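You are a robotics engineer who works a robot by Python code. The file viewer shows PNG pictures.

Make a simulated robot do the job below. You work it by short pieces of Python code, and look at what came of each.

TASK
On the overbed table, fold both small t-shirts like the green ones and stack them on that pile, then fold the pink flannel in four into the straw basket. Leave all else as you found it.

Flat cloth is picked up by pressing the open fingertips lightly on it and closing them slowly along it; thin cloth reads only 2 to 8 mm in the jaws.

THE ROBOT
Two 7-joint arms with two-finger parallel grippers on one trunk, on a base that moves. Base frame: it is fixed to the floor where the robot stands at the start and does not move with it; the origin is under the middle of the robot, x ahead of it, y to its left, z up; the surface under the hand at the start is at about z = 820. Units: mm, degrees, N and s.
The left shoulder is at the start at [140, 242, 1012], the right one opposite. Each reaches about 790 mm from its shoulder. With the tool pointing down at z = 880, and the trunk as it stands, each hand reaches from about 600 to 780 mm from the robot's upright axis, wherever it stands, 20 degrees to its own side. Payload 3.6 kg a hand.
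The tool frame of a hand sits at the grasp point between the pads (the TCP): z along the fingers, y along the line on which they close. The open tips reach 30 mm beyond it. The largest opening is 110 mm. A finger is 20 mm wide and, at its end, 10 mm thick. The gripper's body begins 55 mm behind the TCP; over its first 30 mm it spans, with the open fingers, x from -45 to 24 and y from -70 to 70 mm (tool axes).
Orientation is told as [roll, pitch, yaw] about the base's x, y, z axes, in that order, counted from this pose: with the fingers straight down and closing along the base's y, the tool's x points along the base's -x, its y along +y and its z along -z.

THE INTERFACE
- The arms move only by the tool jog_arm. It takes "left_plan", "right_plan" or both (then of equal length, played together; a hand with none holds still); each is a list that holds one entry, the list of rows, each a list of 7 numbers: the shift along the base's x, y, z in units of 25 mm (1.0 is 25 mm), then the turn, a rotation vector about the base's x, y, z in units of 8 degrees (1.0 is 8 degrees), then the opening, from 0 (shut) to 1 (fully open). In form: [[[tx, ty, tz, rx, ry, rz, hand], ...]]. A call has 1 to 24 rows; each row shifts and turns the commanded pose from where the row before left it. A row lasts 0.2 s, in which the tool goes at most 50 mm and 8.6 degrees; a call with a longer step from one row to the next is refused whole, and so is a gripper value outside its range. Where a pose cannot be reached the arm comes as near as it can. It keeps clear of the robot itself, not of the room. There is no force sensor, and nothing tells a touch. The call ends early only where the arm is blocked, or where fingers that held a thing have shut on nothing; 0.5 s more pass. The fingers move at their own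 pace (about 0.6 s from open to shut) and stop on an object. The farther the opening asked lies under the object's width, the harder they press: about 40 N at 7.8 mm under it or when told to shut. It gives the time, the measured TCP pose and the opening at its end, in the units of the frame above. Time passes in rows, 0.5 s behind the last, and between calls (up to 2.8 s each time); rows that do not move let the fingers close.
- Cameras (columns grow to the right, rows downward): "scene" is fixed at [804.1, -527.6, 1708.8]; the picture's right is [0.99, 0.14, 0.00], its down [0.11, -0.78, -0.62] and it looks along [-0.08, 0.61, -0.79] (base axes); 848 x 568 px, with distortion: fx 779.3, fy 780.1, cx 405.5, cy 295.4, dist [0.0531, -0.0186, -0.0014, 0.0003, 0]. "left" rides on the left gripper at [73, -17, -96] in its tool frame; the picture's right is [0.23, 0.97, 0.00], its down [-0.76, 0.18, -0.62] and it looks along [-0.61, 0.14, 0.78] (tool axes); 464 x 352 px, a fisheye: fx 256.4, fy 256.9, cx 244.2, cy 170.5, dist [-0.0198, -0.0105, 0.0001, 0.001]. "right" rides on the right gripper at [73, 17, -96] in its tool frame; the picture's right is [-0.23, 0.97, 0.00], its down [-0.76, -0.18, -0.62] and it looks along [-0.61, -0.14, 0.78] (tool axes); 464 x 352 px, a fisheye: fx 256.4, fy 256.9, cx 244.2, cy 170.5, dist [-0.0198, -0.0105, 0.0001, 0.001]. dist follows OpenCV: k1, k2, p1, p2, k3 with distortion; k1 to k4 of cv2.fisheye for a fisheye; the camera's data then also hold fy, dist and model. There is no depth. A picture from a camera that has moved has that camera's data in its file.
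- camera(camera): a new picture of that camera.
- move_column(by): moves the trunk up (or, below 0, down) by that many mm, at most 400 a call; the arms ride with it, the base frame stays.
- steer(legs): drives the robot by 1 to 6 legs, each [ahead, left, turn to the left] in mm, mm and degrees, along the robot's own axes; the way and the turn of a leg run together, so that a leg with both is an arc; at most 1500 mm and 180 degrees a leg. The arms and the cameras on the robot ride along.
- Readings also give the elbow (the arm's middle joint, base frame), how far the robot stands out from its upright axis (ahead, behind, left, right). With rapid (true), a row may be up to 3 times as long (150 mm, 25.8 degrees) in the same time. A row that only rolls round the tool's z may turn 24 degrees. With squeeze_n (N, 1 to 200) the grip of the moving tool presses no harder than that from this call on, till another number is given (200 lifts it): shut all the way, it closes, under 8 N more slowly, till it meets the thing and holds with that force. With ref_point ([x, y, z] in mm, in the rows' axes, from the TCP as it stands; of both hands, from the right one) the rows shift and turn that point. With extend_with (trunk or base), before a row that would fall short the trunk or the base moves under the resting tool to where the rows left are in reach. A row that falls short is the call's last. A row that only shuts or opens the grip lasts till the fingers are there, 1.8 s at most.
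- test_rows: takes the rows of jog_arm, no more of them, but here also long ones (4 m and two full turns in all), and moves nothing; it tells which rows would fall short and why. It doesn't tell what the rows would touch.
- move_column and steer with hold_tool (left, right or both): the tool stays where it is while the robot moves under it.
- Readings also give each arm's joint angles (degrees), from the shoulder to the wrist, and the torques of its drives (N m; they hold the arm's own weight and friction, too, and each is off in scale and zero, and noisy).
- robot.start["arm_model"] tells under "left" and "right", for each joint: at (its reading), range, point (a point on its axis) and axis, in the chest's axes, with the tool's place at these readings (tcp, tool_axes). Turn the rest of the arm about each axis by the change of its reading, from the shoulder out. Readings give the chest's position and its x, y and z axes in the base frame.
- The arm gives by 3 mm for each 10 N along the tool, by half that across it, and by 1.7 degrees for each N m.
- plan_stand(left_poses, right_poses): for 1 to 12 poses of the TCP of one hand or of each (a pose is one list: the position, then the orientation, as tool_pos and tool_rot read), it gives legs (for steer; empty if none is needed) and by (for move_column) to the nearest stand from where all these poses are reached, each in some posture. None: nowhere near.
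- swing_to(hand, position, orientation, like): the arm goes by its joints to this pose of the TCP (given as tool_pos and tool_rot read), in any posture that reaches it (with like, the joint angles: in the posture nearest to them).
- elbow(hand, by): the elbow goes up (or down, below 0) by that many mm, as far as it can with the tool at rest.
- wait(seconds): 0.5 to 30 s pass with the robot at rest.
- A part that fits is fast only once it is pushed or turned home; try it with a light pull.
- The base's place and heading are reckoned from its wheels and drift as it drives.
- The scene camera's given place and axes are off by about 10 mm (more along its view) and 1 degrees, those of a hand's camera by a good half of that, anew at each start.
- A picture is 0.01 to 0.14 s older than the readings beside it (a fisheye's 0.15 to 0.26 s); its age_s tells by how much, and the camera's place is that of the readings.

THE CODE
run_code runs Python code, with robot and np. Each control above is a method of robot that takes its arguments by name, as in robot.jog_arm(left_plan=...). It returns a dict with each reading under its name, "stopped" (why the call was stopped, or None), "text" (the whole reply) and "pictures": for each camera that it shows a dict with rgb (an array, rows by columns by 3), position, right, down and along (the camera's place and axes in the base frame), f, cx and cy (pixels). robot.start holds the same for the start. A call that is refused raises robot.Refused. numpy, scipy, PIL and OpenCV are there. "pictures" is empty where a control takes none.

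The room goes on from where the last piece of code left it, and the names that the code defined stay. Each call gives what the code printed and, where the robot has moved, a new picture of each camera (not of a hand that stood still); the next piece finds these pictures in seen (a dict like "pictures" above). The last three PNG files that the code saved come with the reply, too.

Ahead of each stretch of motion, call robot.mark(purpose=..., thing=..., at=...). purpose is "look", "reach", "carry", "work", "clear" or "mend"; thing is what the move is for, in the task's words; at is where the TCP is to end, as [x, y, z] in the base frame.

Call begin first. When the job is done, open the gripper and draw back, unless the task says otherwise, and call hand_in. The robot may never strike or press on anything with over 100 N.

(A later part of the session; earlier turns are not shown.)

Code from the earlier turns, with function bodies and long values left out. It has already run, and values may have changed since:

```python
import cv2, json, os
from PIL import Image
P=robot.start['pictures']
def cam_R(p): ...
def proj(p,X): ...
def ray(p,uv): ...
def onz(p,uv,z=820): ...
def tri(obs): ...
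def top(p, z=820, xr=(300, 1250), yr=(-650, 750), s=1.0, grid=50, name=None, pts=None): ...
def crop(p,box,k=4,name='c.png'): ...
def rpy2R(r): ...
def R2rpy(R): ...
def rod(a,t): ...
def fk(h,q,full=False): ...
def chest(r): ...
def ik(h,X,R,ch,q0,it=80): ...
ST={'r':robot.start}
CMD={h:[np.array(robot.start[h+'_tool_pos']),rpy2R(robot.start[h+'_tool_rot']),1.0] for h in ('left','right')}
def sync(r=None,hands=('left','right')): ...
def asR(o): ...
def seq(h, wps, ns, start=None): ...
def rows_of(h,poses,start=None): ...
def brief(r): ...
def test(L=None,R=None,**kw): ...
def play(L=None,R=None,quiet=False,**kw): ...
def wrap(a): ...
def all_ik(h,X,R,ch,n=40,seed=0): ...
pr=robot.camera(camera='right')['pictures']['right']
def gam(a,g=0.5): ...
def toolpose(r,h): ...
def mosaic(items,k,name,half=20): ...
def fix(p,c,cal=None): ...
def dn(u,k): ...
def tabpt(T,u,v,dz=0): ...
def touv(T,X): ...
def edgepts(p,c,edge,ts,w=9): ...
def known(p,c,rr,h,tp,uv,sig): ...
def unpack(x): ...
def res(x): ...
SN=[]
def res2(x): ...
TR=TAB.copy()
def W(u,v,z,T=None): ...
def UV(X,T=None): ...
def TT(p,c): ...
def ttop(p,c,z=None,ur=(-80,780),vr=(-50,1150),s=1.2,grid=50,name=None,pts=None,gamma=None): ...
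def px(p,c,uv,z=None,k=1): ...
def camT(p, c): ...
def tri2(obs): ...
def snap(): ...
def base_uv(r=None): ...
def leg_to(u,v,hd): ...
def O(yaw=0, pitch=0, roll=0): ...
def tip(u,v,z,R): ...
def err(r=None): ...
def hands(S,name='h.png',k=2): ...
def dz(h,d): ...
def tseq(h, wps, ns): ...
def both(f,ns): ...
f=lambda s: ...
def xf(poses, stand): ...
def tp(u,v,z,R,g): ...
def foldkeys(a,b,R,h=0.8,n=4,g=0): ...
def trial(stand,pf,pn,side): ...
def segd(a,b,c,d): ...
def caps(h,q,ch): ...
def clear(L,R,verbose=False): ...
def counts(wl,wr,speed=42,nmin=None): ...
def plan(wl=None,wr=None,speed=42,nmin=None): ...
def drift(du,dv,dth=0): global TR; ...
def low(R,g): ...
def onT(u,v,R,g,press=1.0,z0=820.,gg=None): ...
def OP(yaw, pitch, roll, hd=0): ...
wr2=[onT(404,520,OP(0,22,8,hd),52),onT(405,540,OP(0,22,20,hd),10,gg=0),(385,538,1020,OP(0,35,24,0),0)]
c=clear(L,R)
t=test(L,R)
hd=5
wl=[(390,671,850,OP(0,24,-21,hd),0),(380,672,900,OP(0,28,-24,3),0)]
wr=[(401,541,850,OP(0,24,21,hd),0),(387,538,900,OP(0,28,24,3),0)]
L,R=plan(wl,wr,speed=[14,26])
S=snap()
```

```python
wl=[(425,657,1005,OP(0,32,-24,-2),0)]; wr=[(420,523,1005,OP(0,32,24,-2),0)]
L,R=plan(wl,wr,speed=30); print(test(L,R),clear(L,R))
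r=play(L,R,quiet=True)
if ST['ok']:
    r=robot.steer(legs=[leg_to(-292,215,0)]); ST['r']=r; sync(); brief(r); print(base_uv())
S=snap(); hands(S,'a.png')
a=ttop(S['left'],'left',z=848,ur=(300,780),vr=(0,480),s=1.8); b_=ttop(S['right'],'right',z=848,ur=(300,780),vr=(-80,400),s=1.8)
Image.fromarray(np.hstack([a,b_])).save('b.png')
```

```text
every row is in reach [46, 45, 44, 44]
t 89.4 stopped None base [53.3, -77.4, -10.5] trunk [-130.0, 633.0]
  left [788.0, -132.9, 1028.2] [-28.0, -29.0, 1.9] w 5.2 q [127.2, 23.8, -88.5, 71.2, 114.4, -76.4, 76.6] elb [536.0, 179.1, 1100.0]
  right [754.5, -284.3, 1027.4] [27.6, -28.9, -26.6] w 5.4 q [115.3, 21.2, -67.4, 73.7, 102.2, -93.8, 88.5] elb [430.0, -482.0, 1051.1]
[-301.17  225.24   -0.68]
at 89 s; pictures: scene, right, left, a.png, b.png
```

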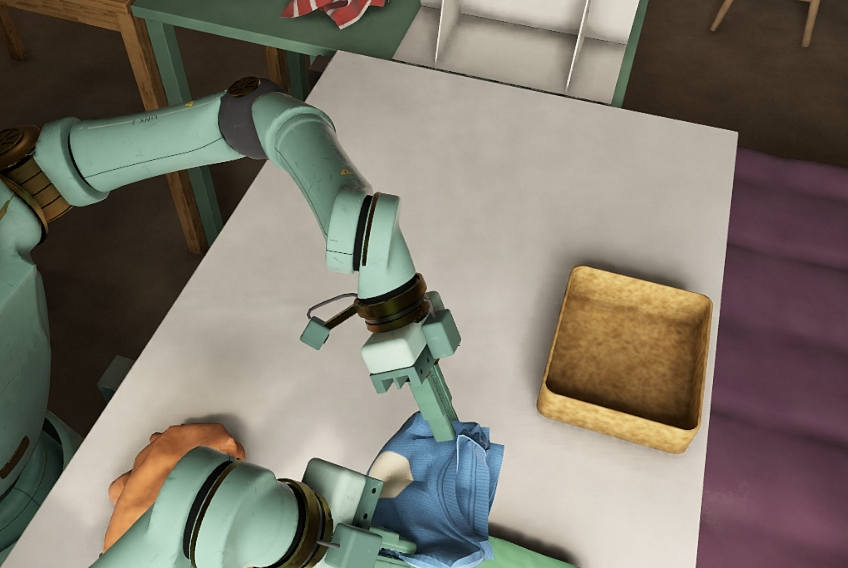

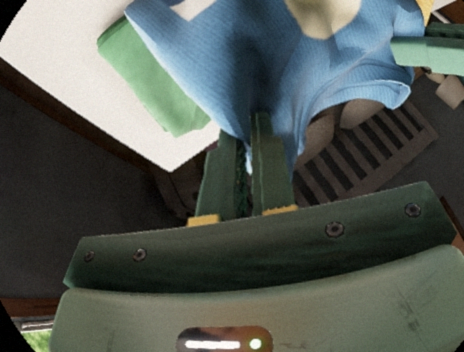

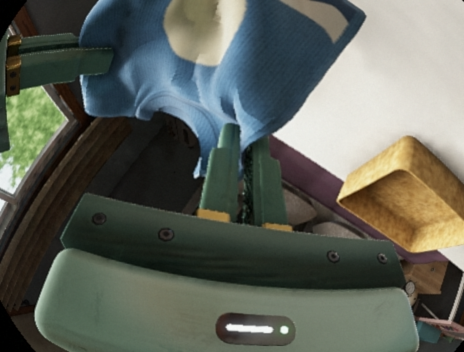

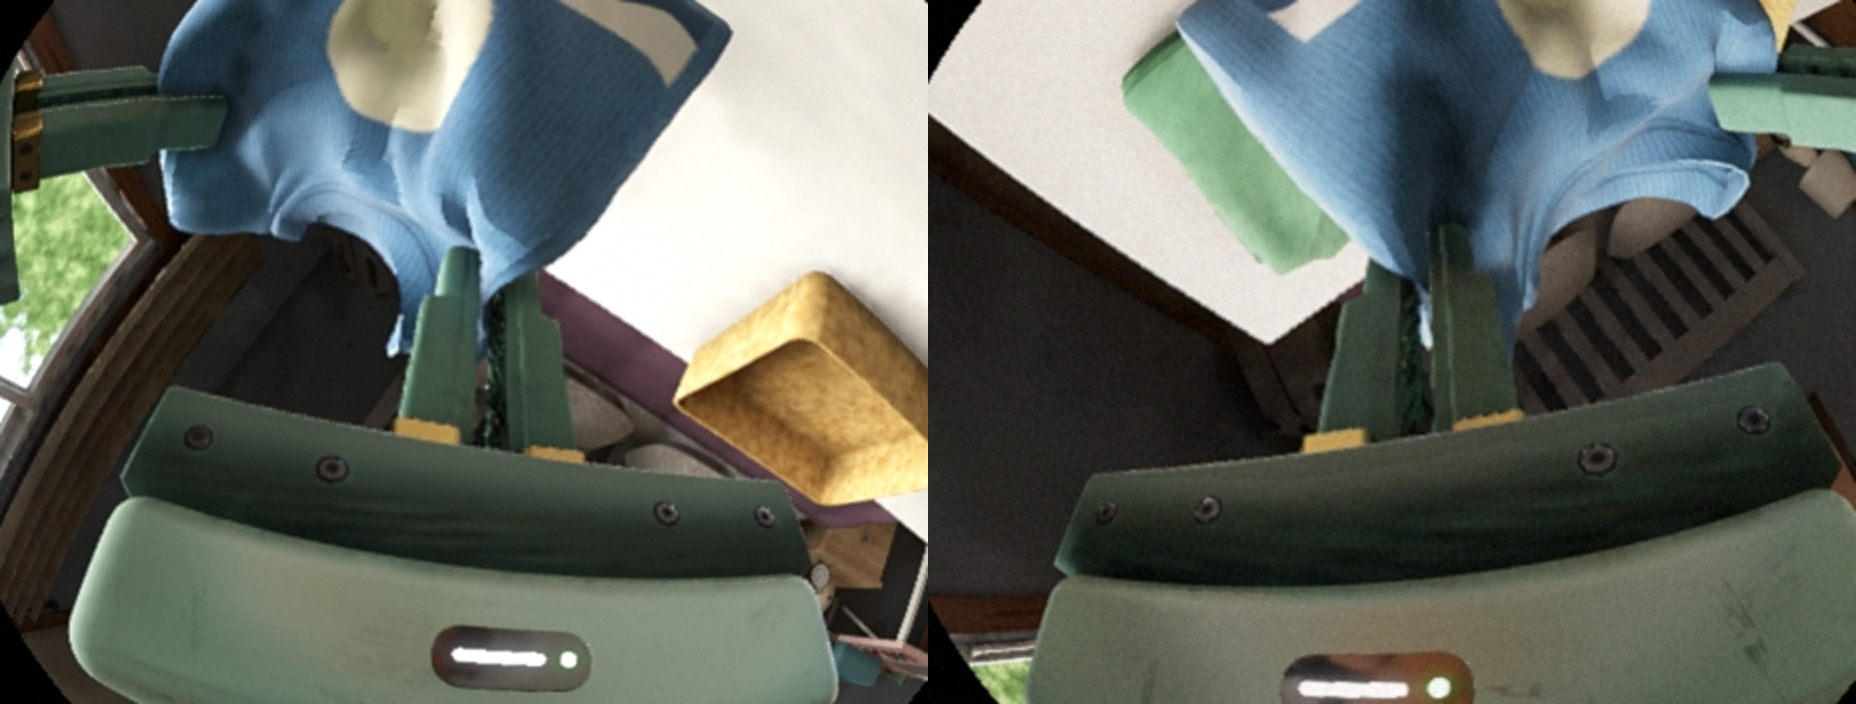

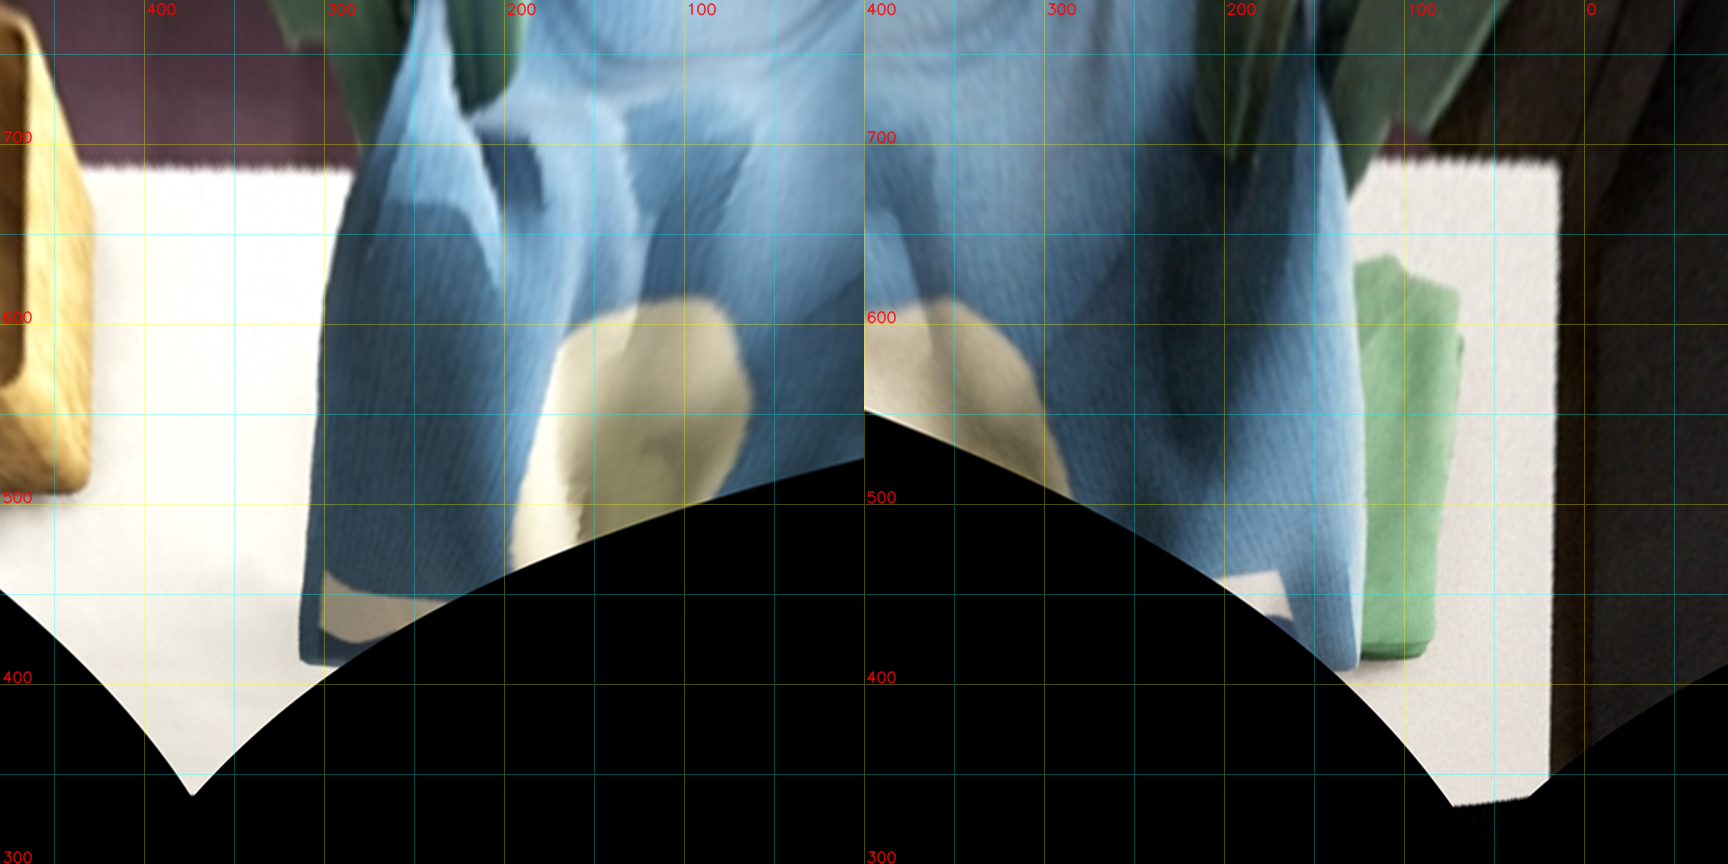

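```python
brief(ST['r']); S=SN[-1]
print([ (h,UV(CMD[h][0]+30*CMD[h][1][:,2])) for h in CMD])
print('pile near right',tri2([(pr,'right',dn((486,215),3)),(S['right'],'right',dn((1123-928,92),2))]),'neck tip',tri2([(pr,'right',dn((695,482),3)),(S['right'],'right',dn((1283-928,274),2))]))
print('table corner',px(S['right'],'right',[(1268-928,344)],819,2),px(pr,'right',[(592,551)],819,3))
print('basket',px(S['left'],'left',[(815,272)],821,2))
def lay(pit):
    f=lambda s:[(478+2*s,164+67*s,998,OP(0,36,-24*s,-2),0),(492+2*s,164+67*s,974,OP(0,38,-24*s,-2),0),(533+2*s,162+67*s,945,OP(0,44,-24*s,-2),0),(561+2*s,161+67*s,900,OP(0,pit,-24*s,-2),0),(571+2*s,161+67*s,862,OP(0,pit,-24*s,-2),0)]
    return plan(f(1),f(-1),speed=[35,20,26,26,16])
for pit in (45,48,52,56):
    L,R=lay(pit); print(pit,len(L),test(L,R)[:300],clear(L,R))
```

```text
t 89.4 stopped None base [53.3, -77.4, -10.5] trunk [-130.0, 633.0]
  left [788.0, -132.9, 1028.2] [-28.0, -29.0, 1.9] w 5.2 q [127.2, 23.8, -88.5, 71.2, 114.4, -76.4, 76.6] elb [536.0, 179.1, 1100.0]
  right [754.5, -284.3, 1027.4] [27.6, -28.9, -26.6] w 5.4 q [115.3, 21.2, -67.4, 73.7, 102.2, -93.8, 88.5] elb [430.0, -482.0, 1051.1]
[('left', array([447.7, 284.7])), ('right', array([441.4, 150.6]))]
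pile near right (array([419.4,  89.7, 855.6]), [1.4, 1.4]) neck tip (array([807.1,  51.1, 717.9]), [21.6, 21.6])
table corner [[735.6  -1.6]] [[735.5   8.2]]
basket [[535.5 448.2]]
45 12 every row is in reach [42, 40, 39, 38, 35, 32, 32, 32, 31, 31, 31, 31]
48 12 every row is in reach [42, 40, 39, 38, 35, 32, 31, 29, 28, 28, 28, 28]
52 12 every row is in reach [42, 40, 39, 38, 35, 32, 29, 26, 23, 23, 23, 23]
56 12 every row is in reach [42, 40, 39, 38, 35, 32, 28, 23, 18, 18, 18, 18]
at 89 s; pictures: scene
```

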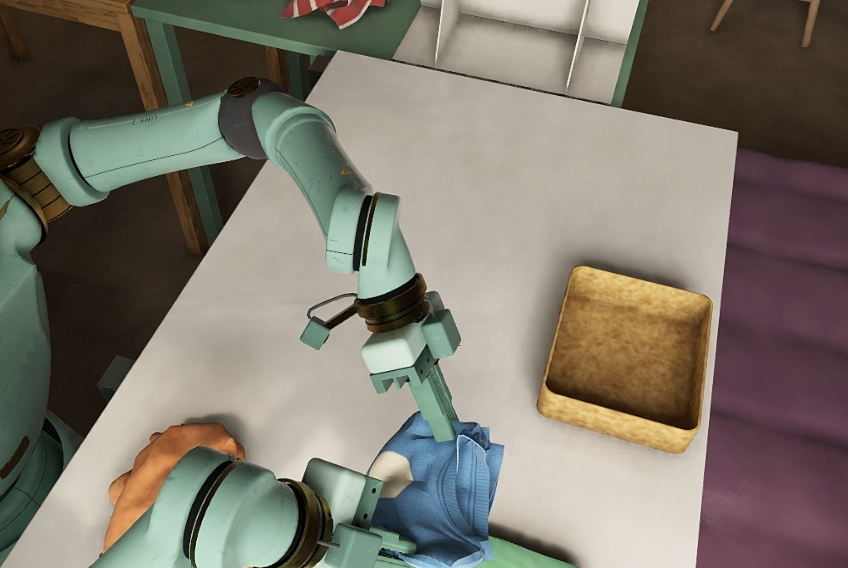

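```python
drift(0,-3)
pit=45
f=lambda s:[(476+2*s,168+67*s,1002,OP(0,36,-24*s,-2),0),(490+2*s,168+67*s,977,OP(0,38,-24*s,-2),0),(531+2*s,166+67*s,948,OP(0,42,-24*s,-2),0),(558+2*s,164+67*s,905,OP(0,pit,-24*s,-2),0),(568+2*s,163+67*s,870,OP(0,pit,-24*s,-2),0)]
L,R=plan(f(1),f(-1),speed=[30,20,26,26,16]); print(test(L,R))
robot.mark(purpose='carry',thing='blue t-shirt',at=R[-1][0].tolist())
r=play(L,R); err(); S=snap(); hands(S,'a.png')
a=ttop(S['left'],'left',z=855,ur=(380,700),vr=(30,330),s=2.6); b_=ttop(S['right'],'right',z=855,ur=(380,700),vr=(10,310),s=2.6)
Image.fromarray(np.hstack([a,b_])).save('b.png'); crop(S['scene'],(340,420,640,568),5,'c.png');
```

```text
every row is in reach
t 92.2 stopped None base [53.3, -77.4, -10.5] trunk [-130.0, 633.0]
  left [891.4, -210.9, 891.5] [-32.3, -40.5, 10.6] w 5.2 q [109.2, -0.6, -88.6, 32.0, 90.2, -48.0, 58.8] elb [539.9, 44.9, 1008.8]
  right [861.1, -359.4, 893.3] [32.9, -40.4, -34.6] w 5.4 q [99.7, 16.1, -65.0, 50.6, 74.8, -59.6, 60.7] elb [440.9, -458.1, 968.9]
   left cmd z 889.4 meas-cmd [-1.61  0.56  2.12] tq [17.11, 0.4, 3.12, 1.23, 0.08, 0.08, 0.06] w 5.2
   right cmd z 889.4 meas-cmd [-1.58  0.3   3.92] tq [13.27, 0.55, 3.71, 1.77, 0.08, -0.2, -0.01] w 5.4
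at 92 s; pictures: scene, right, left, a.png, b.png, c.png
```

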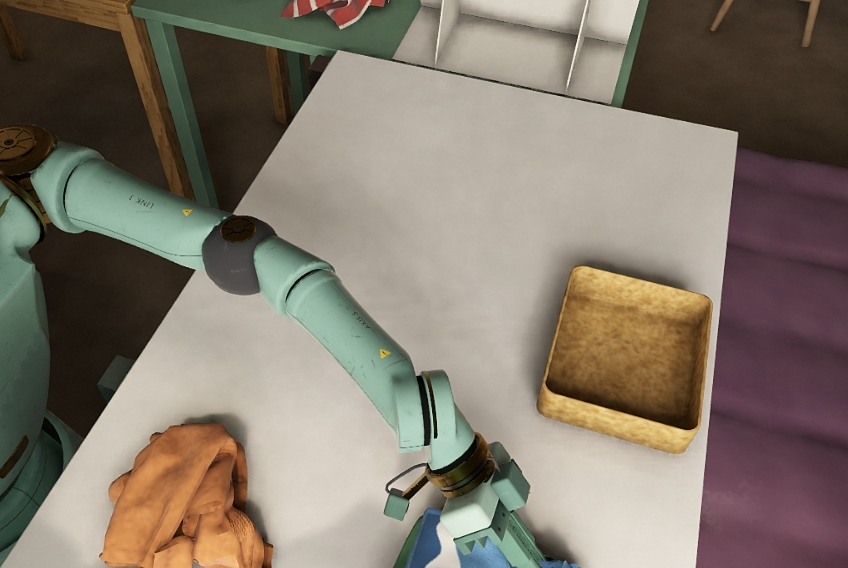

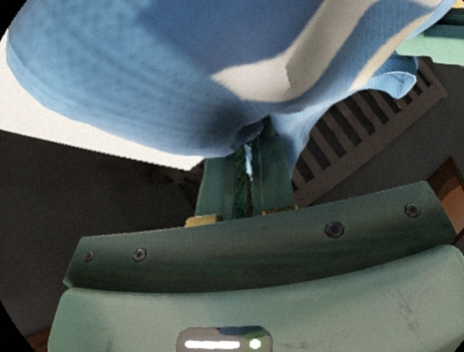

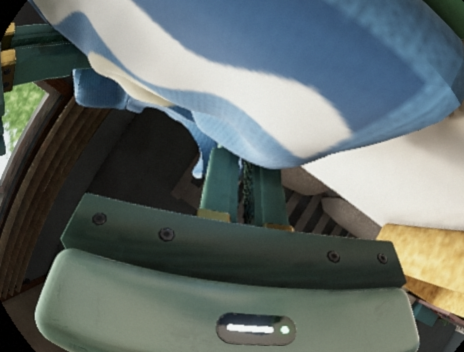

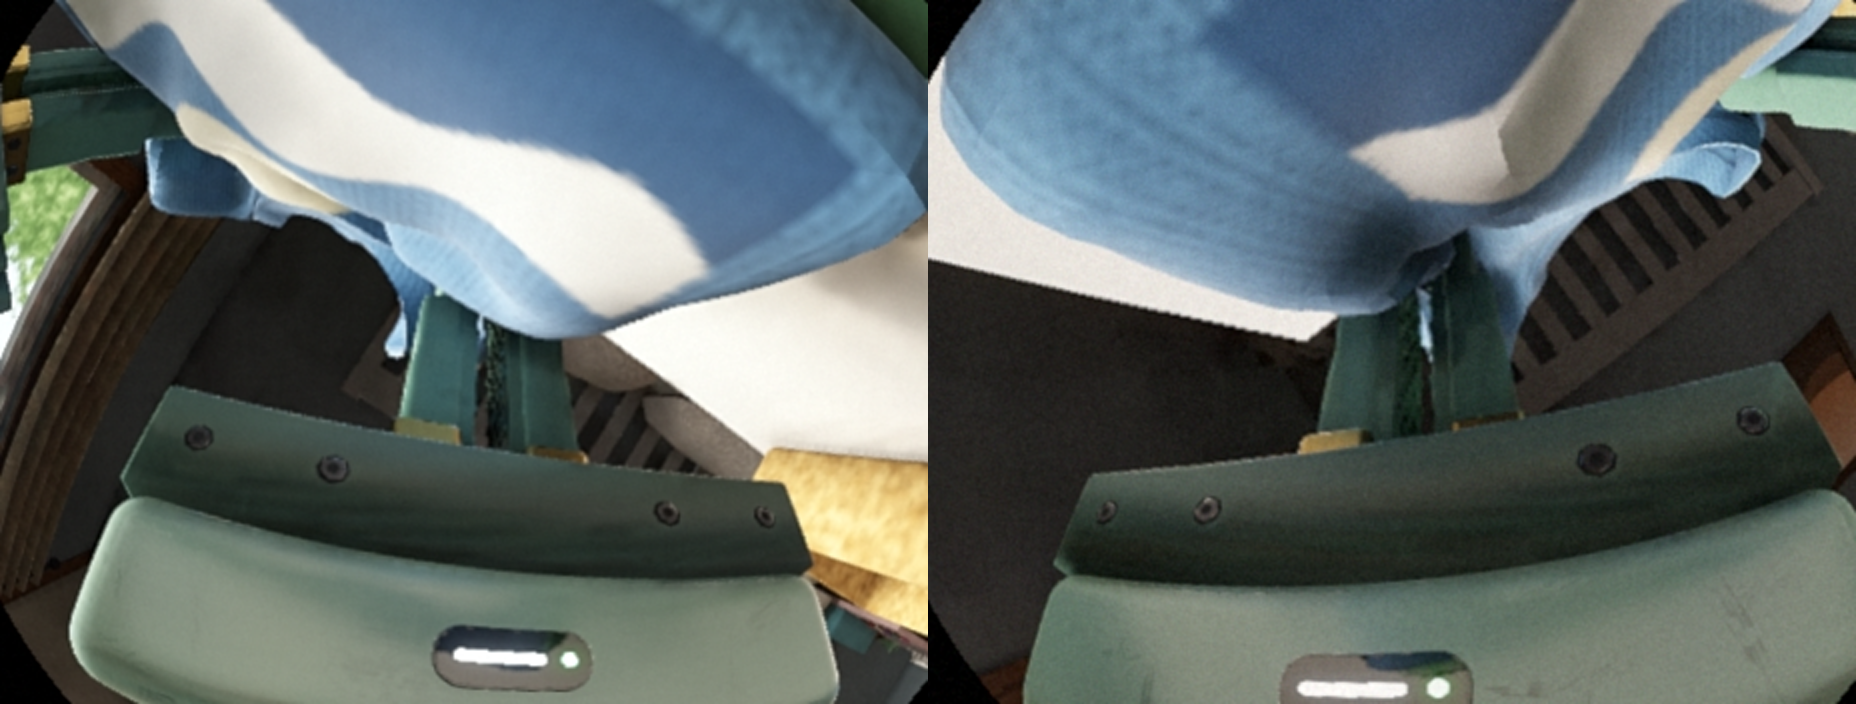

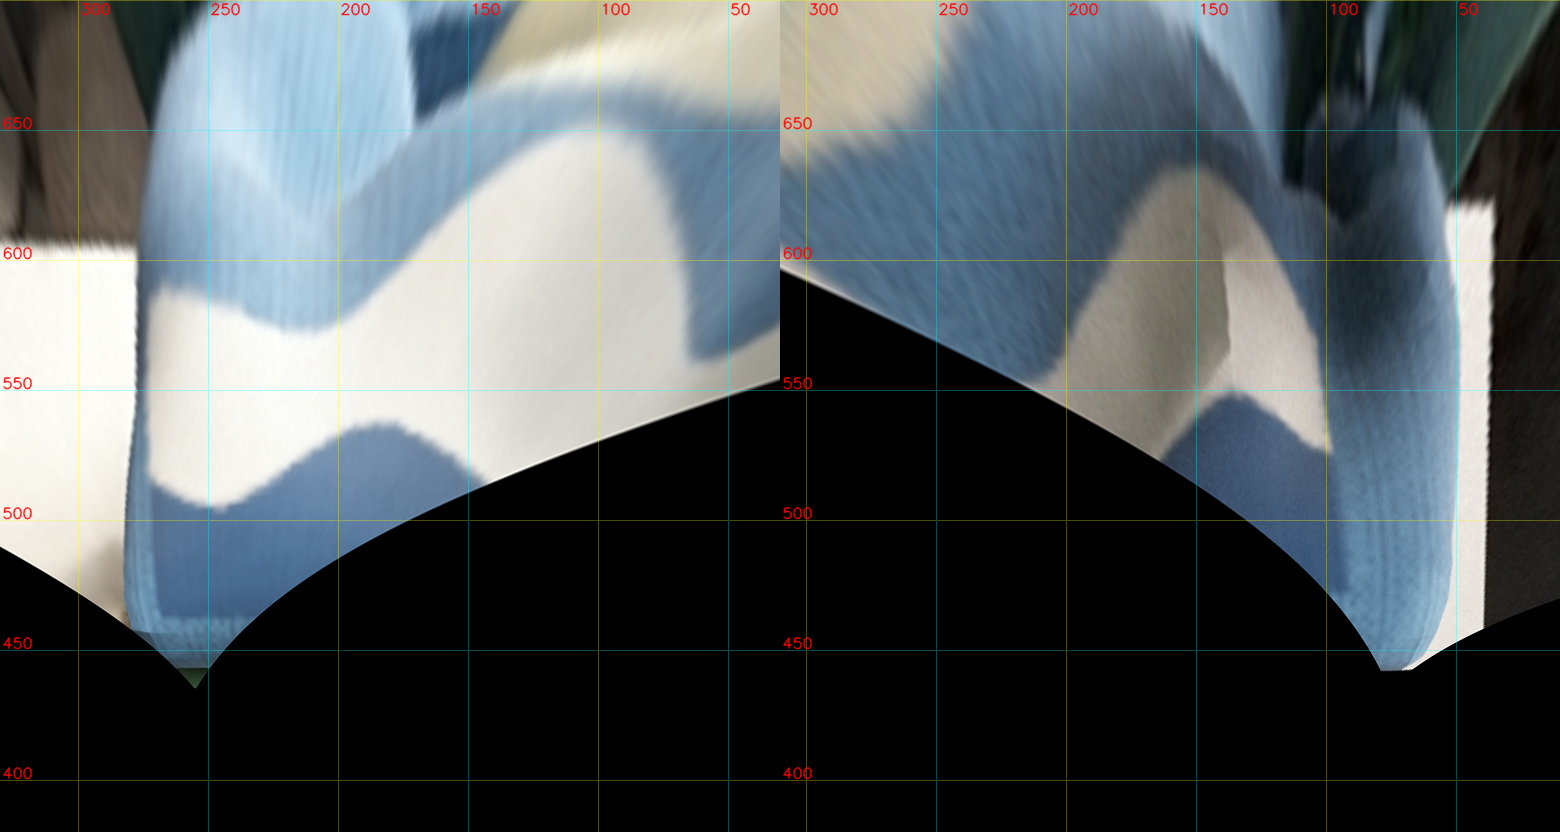

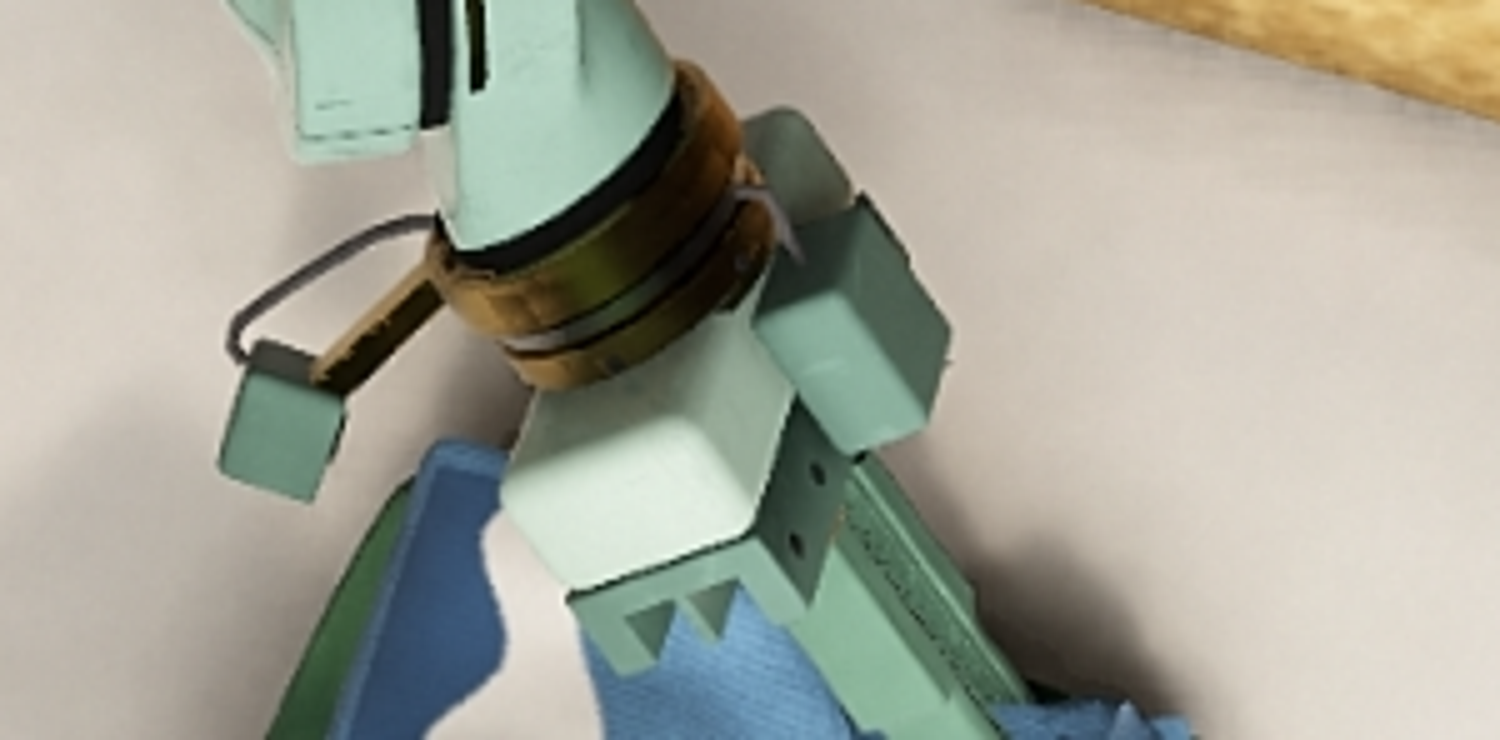

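```python
f=lambda s:[(566+2*s,163+88*s,882,OP(0,45,-22*s,-2),45),(564+2*s,163+114*s,884,OP(0,45,-20*s,-2),50),(500+2*s,175+130*s,985,OP(0,28,-12*s,-2),60)]
L,R=plan(f(1),f(-1),speed=[20,16,36],nmin=[4,2,1]); print(test(L,R))
robot.mark(purpose='clear',thing='blue t-shirt',at=R[-1][0].tolist())
r=play(L,R); S=snap(); hands(S,'a.png')
a=ttop(S['left'],'left',z=868,ur=(380,700),vr=(30,330),s=2.6); b_=ttop(S['right'],'right',z=868,ur=(380,700),vr=(10,310),s=2.6)
Image.fromarray(np.hstack([a,b_])).save('b.png')
```

```text
every row is in reach
t 97.7 stopped None base [53.3, -77.5, -10.5] trunk [-130.0, 633.0]
  left [845.4, -130.4, 1010.7] [-13.5, -27.1, -5.8] w 60.3 q [124.7, 6.5, -85.2, 36.6, 116.3, -90.4, 59.3] elb [538.0, 84.9, 1093.0]
  right [794.2, -395.9, 1010.7] [13.2, -27.3, -17.7] w 59.8 q [116.7, 17.3, -64.1, 46.8, 102.8, -102.2, 62.9] elb [436.9, -464.1, 1058.9]
at 98 s; pictures: scene, right, left, a.png, b.png
```

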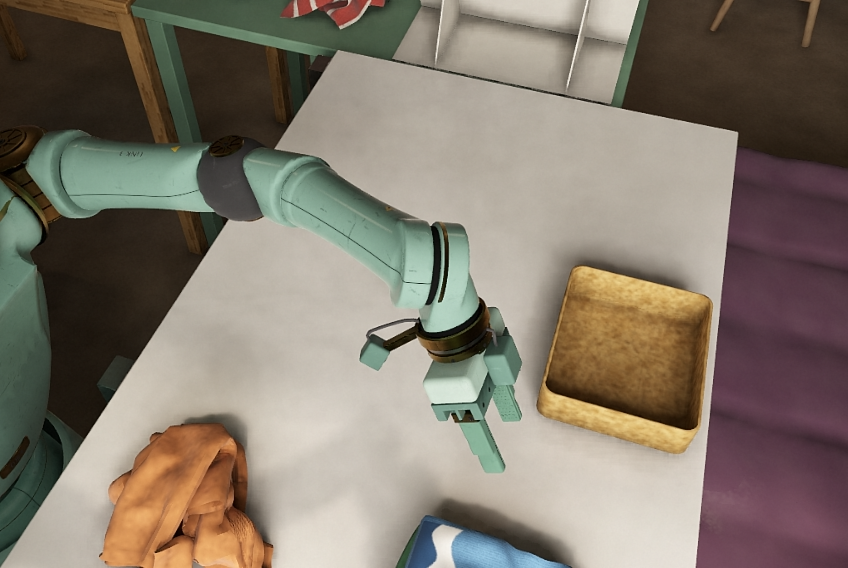

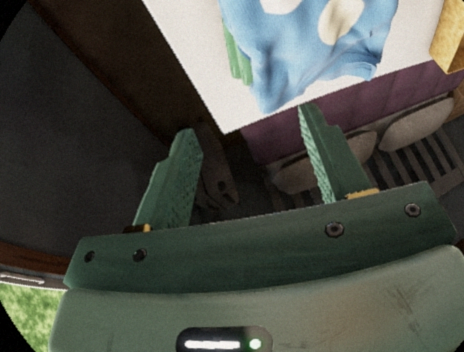

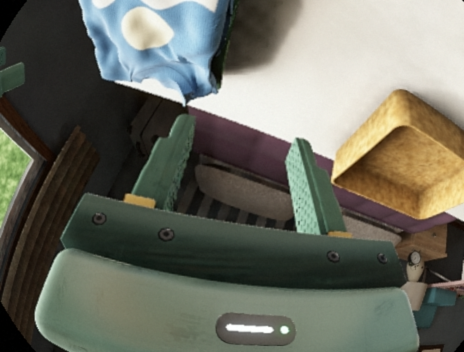

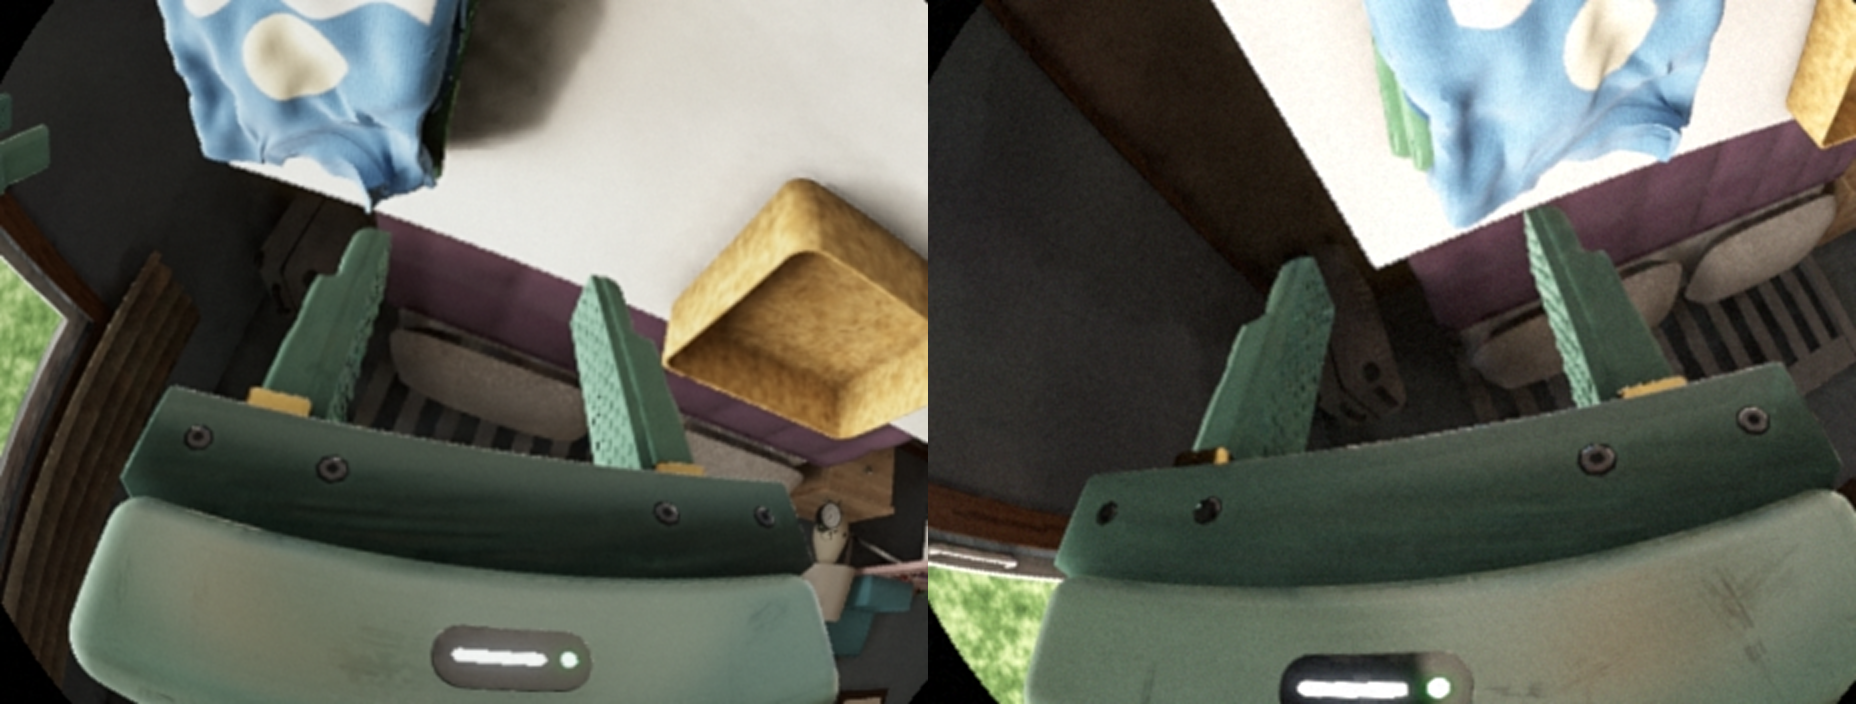

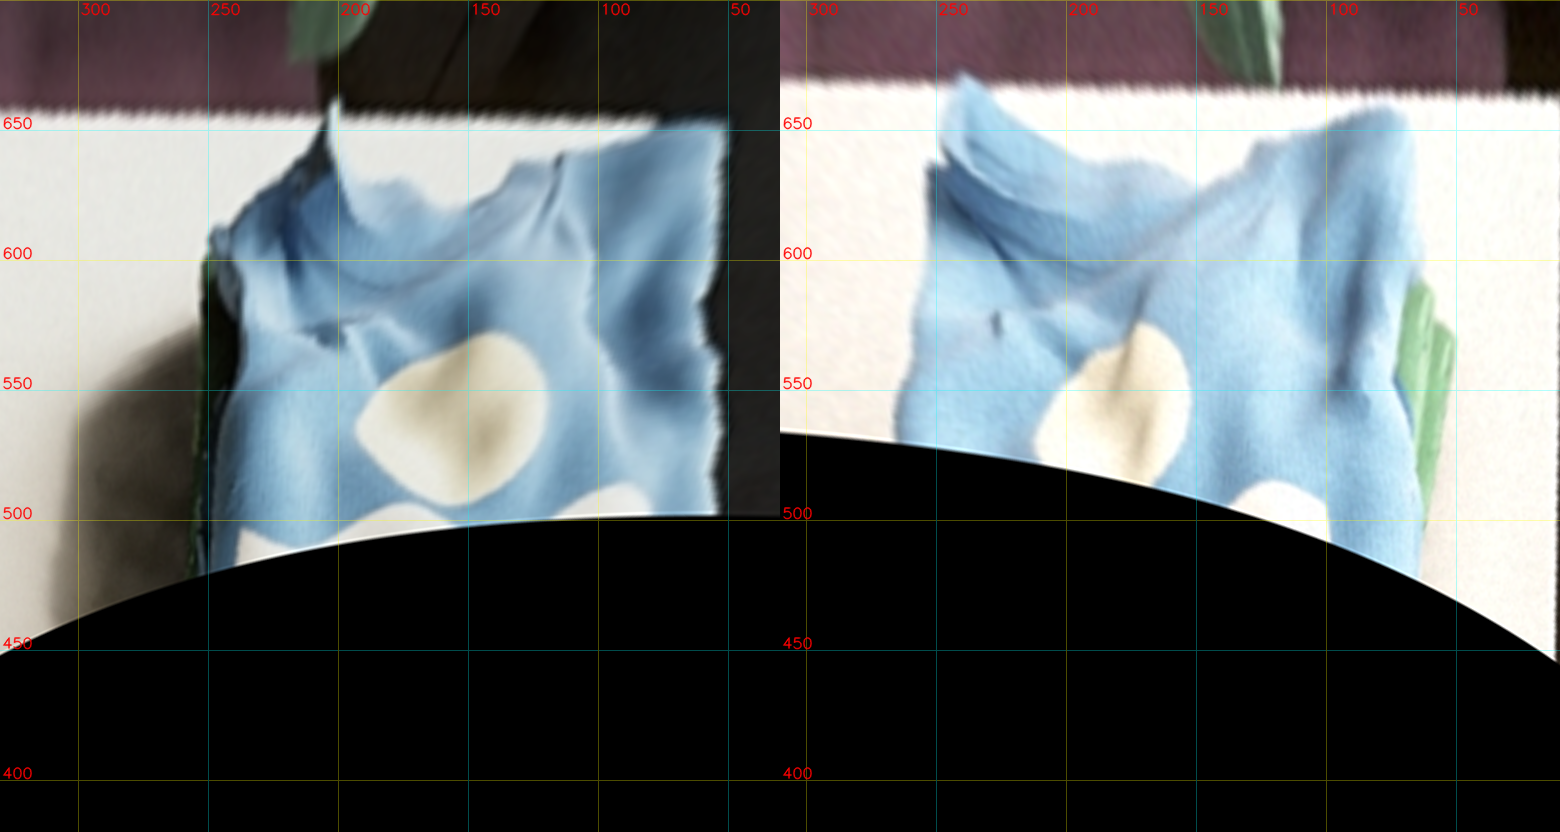

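```python
wl=[(340,330,985,O(-40,12,-6),55),(175,335,955,O(-85,0,-5),55)]; wr=[(330,90,990,O(0,12,5),55),(165,130,965,O(0,-4,0),55)]
L,R=plan(wl,wr,speed=44); c=clear(L,R); t=test(L,R); print(len(L),t,c)
robot.mark(purpose='reach',thing='orange t-shirt',at=R[-1][0].tolist())
if min(c)>15 and 'every row' in t:
    r=play(L,R); S=snap()
    Image.fromarray(S['left']['rgb']).resize((1392,1056),Image.BICUBIC).save('l.png'); Image.fromarray(S['right']['rgb']).resize((1392,1056),Image.BICUBIC).save('r.png')
    a=ttop(S['left'],'left',z=860,ur=(20,320),vr=(40,340),s=2.6); b_=ttop(S['right'],'right',z=860,ur=(20,320),vr=(40,340),s=2.6)
    Image.fromarray(np.hstack([a,b_])).save('b.png')
```

```text
12 every row is in reach [119, 113, 108, 102, 97, 91, 90, 89, 88, 87, 84, 74]
t 100.6 stopped None base [53.3, -77.5, -10.5] trunk [-130.0, 633.0]
  left [540.4, -50.6, 985.6] [-0.4, -5.1, -94.9] w 54.3 q [128.9, 36.3, -81.6, 112.8, 153.4, -119.1, 35.9] elb [516.9, 246.1, 1102.1]
  right [497.7, -253.8, 995.3] [0.0, 4.2, -9.9] w 53.9 q [134.8, 28.9, -87.6, 106.5, 161.0, -121.3, 121.4] elb [385.2, -512.8, 1133.0]
at 101 s; pictures: scene, right, left, l.png, r.png, b.png
```

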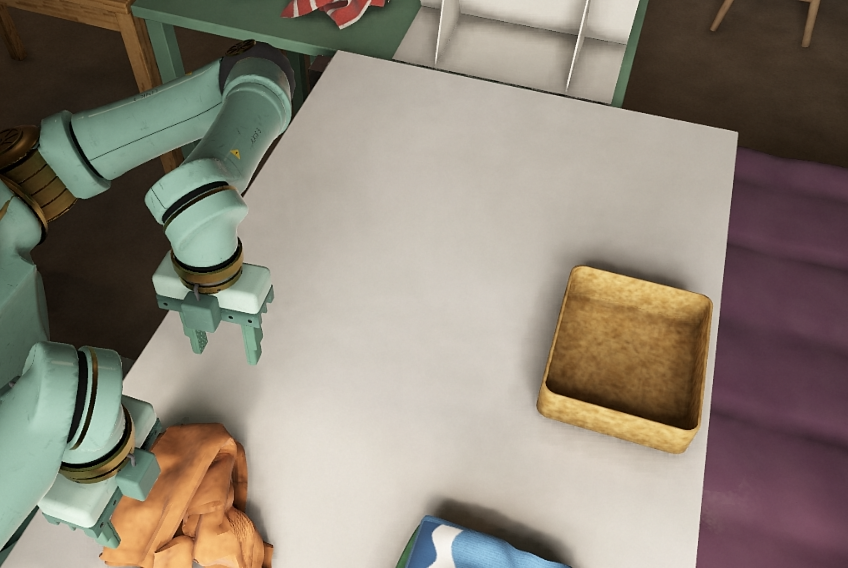

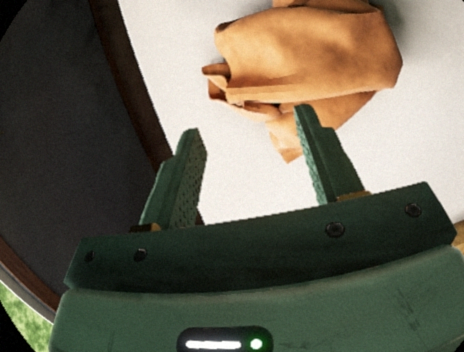

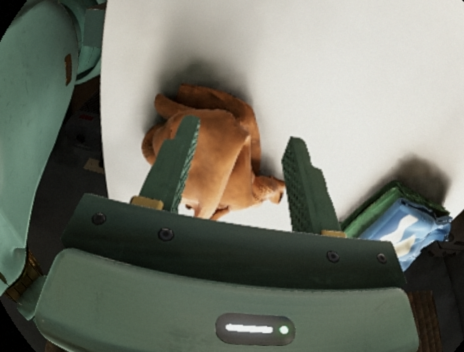

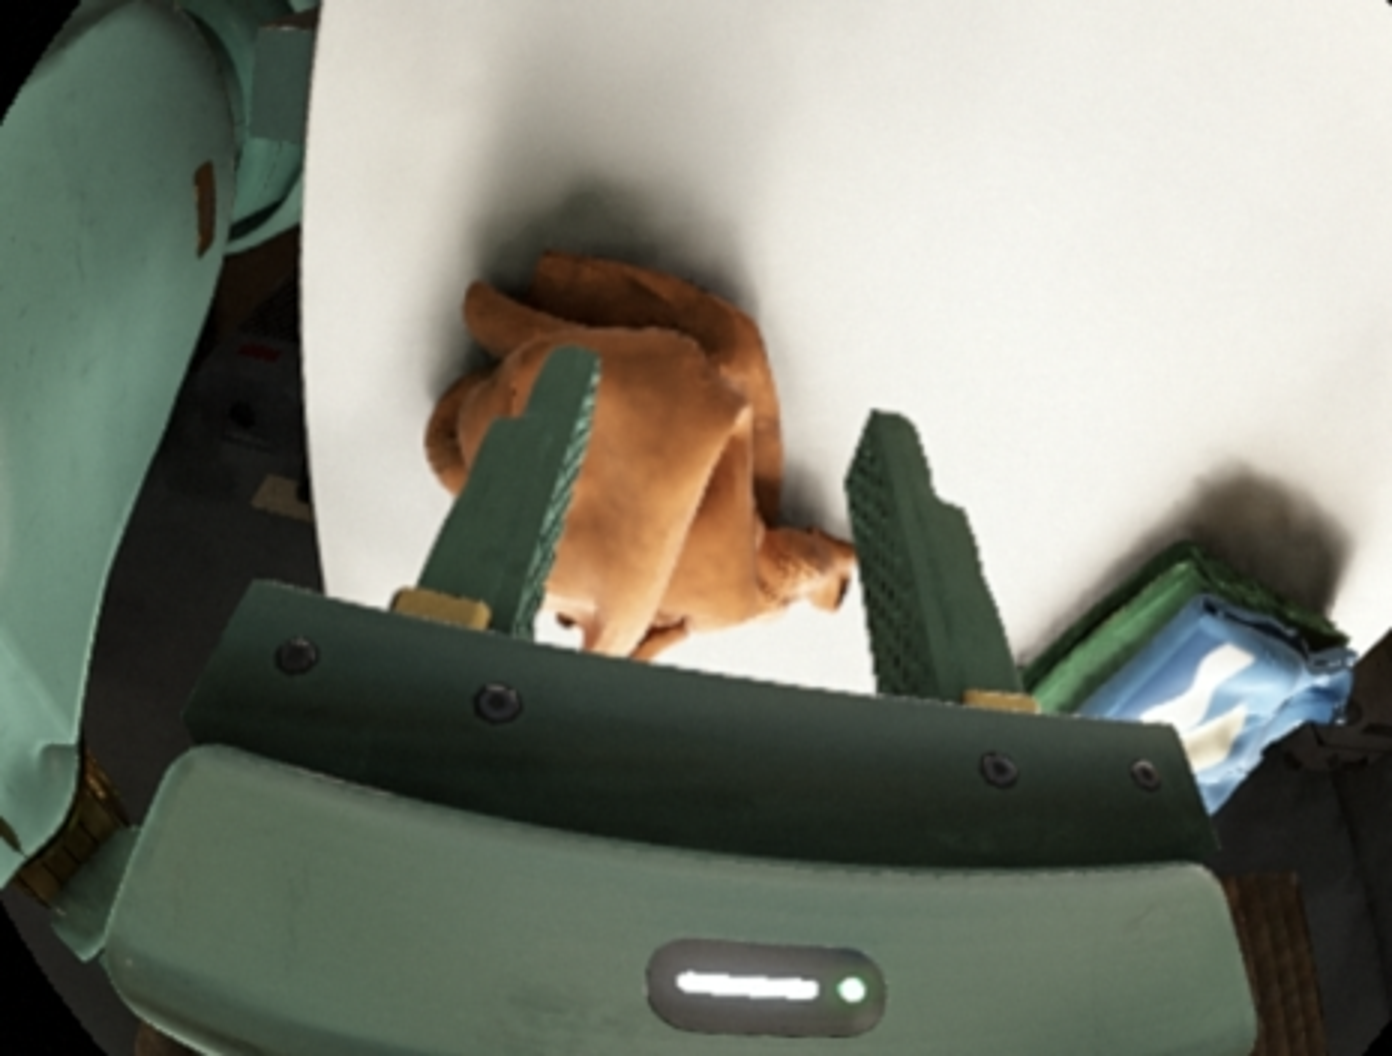

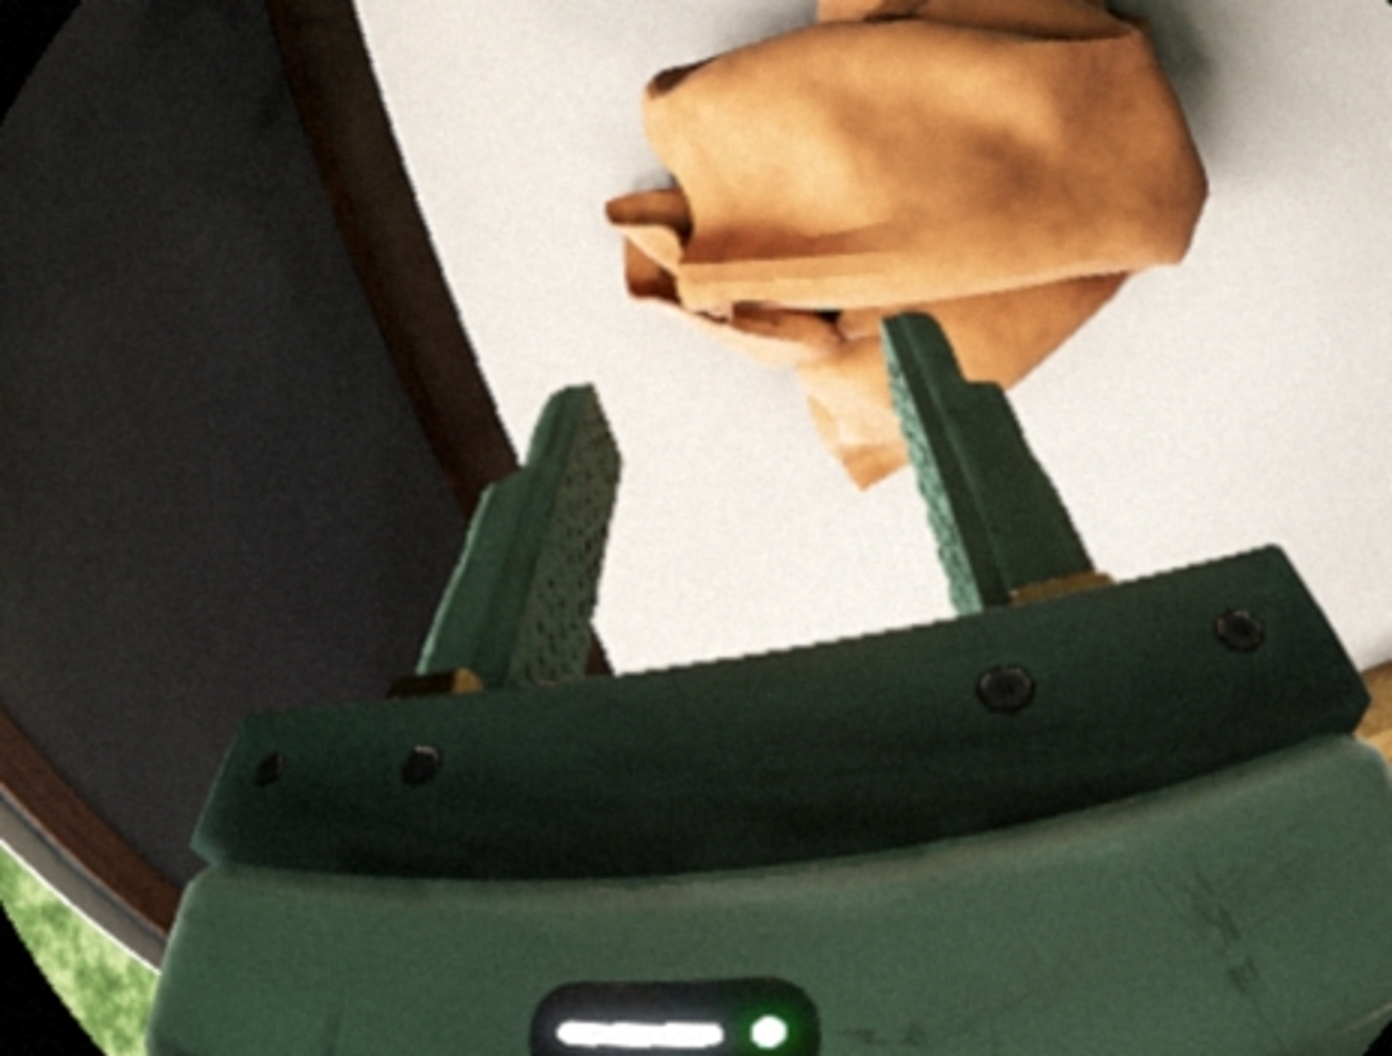

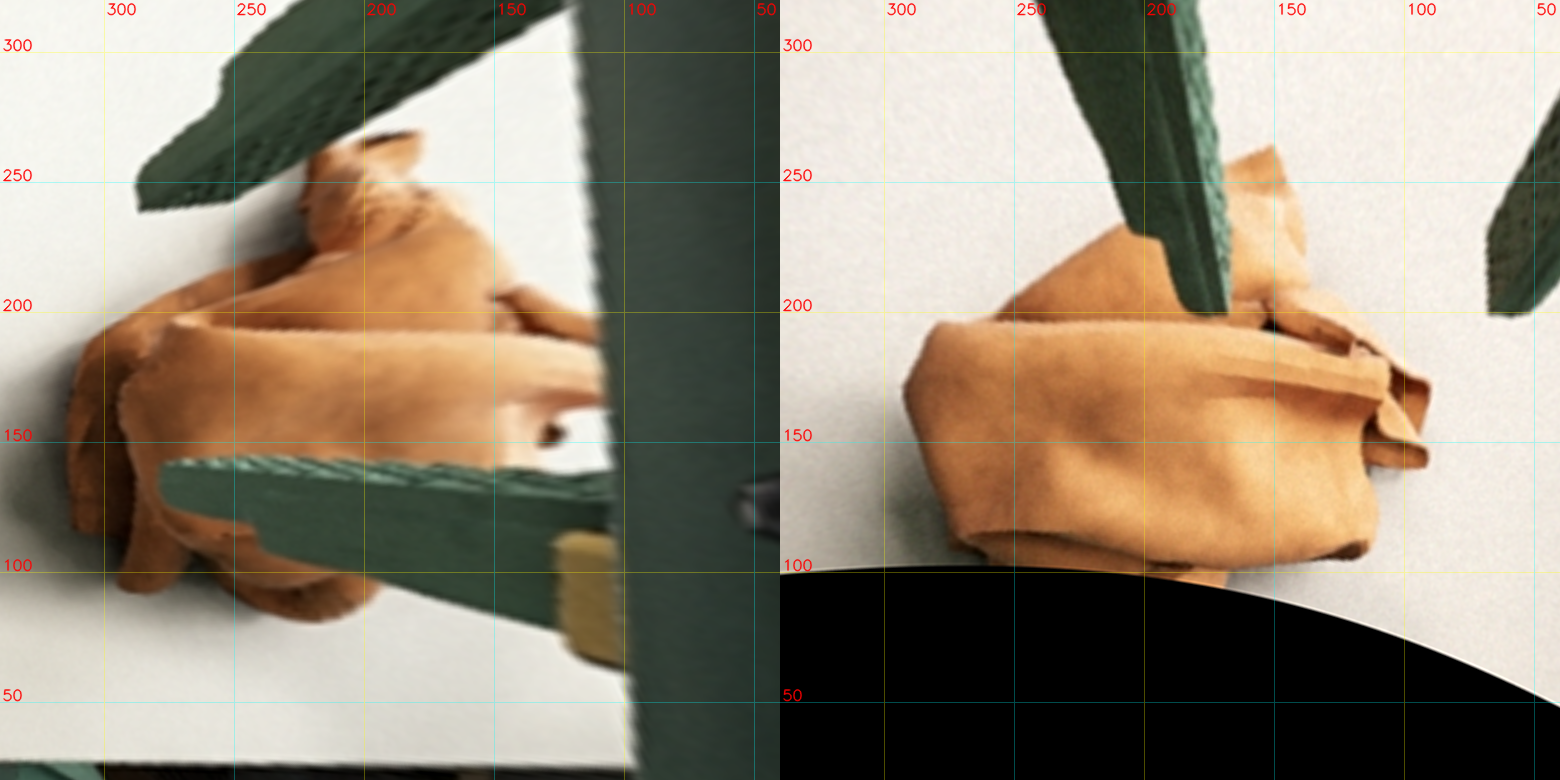

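```python
def avg(c,n=8):
    ps_=[robot.camera(camera=c)['pictures'][c] for _ in range(n)]; p=dict(ps_[-1]); p['rgb']=np.mean([q['rgb'].astype(float) for q in ps_],0).round().astype(np.uint8); p['TR']=TR.copy(); return p
def enh(a,k=6,amt=1.5,sig=2.0):
    a=cv2.resize(a,None,fx=k,fy=k,interpolation=cv2.INTER_CUBIC).astype(float); b=cv2.GaussianBlur(a,(0,0),sig*k); return np.clip(a+amt*(a-b),0,255).astype(np.uint8)
m=np.median([SN[i]['scene']['rgb'] for i in (0,1,2,3,7,8,9)]+[P['scene']['rgb']],0).astype(np.uint8)
Image.fromarray(enh(m[410:568,90:290],7)).save('a.png')
pr2=avg('right'); Image.fromarray(enh(pr2['rgb'][0:175,190:410],6)).save('b.png')
print('band corner',tri2([(pr2,'right',dn((685,290),3)),(P['right'],'right',dn((462,385),3)),(P['scene'],'scene',(90+60,400+163))]))
print('band near corner',tri2([(pr2,'right',dn((648,95),3)),(P['right'],'right',dn((457,238),3)),(P['scene'],'scene',(80+125/6,400+945/6))]))
print('bend',tri2([(pr2,'right',dn((1182,260),3)),(P['right'],'right',dn((865,394),3)),(P['scene'],'scene',(80+915/6,400+235/6)),(S['left'],'left',dn((748,408),3))]))
print('flap',tri2([(pr2,'right',dn((608,210),3)),(P['right'],'right',dn((432,305),3))]))
```

```text
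band corner (array([173.8, 104.6, 868.5]), [4.7, 6.1, 2.8])
band near corner (array([113. , 104.9, 843.8]), [7.0, 3.6, 4.4])
bend (array([194.3, 271.5, 863.5]), [6.3, 4.2, 4.3, 3.7])
flap (array([142.3,  88.9, 853.6]), [2.2, 2.2])
at 101 s; pictures: a.png, b.png
```

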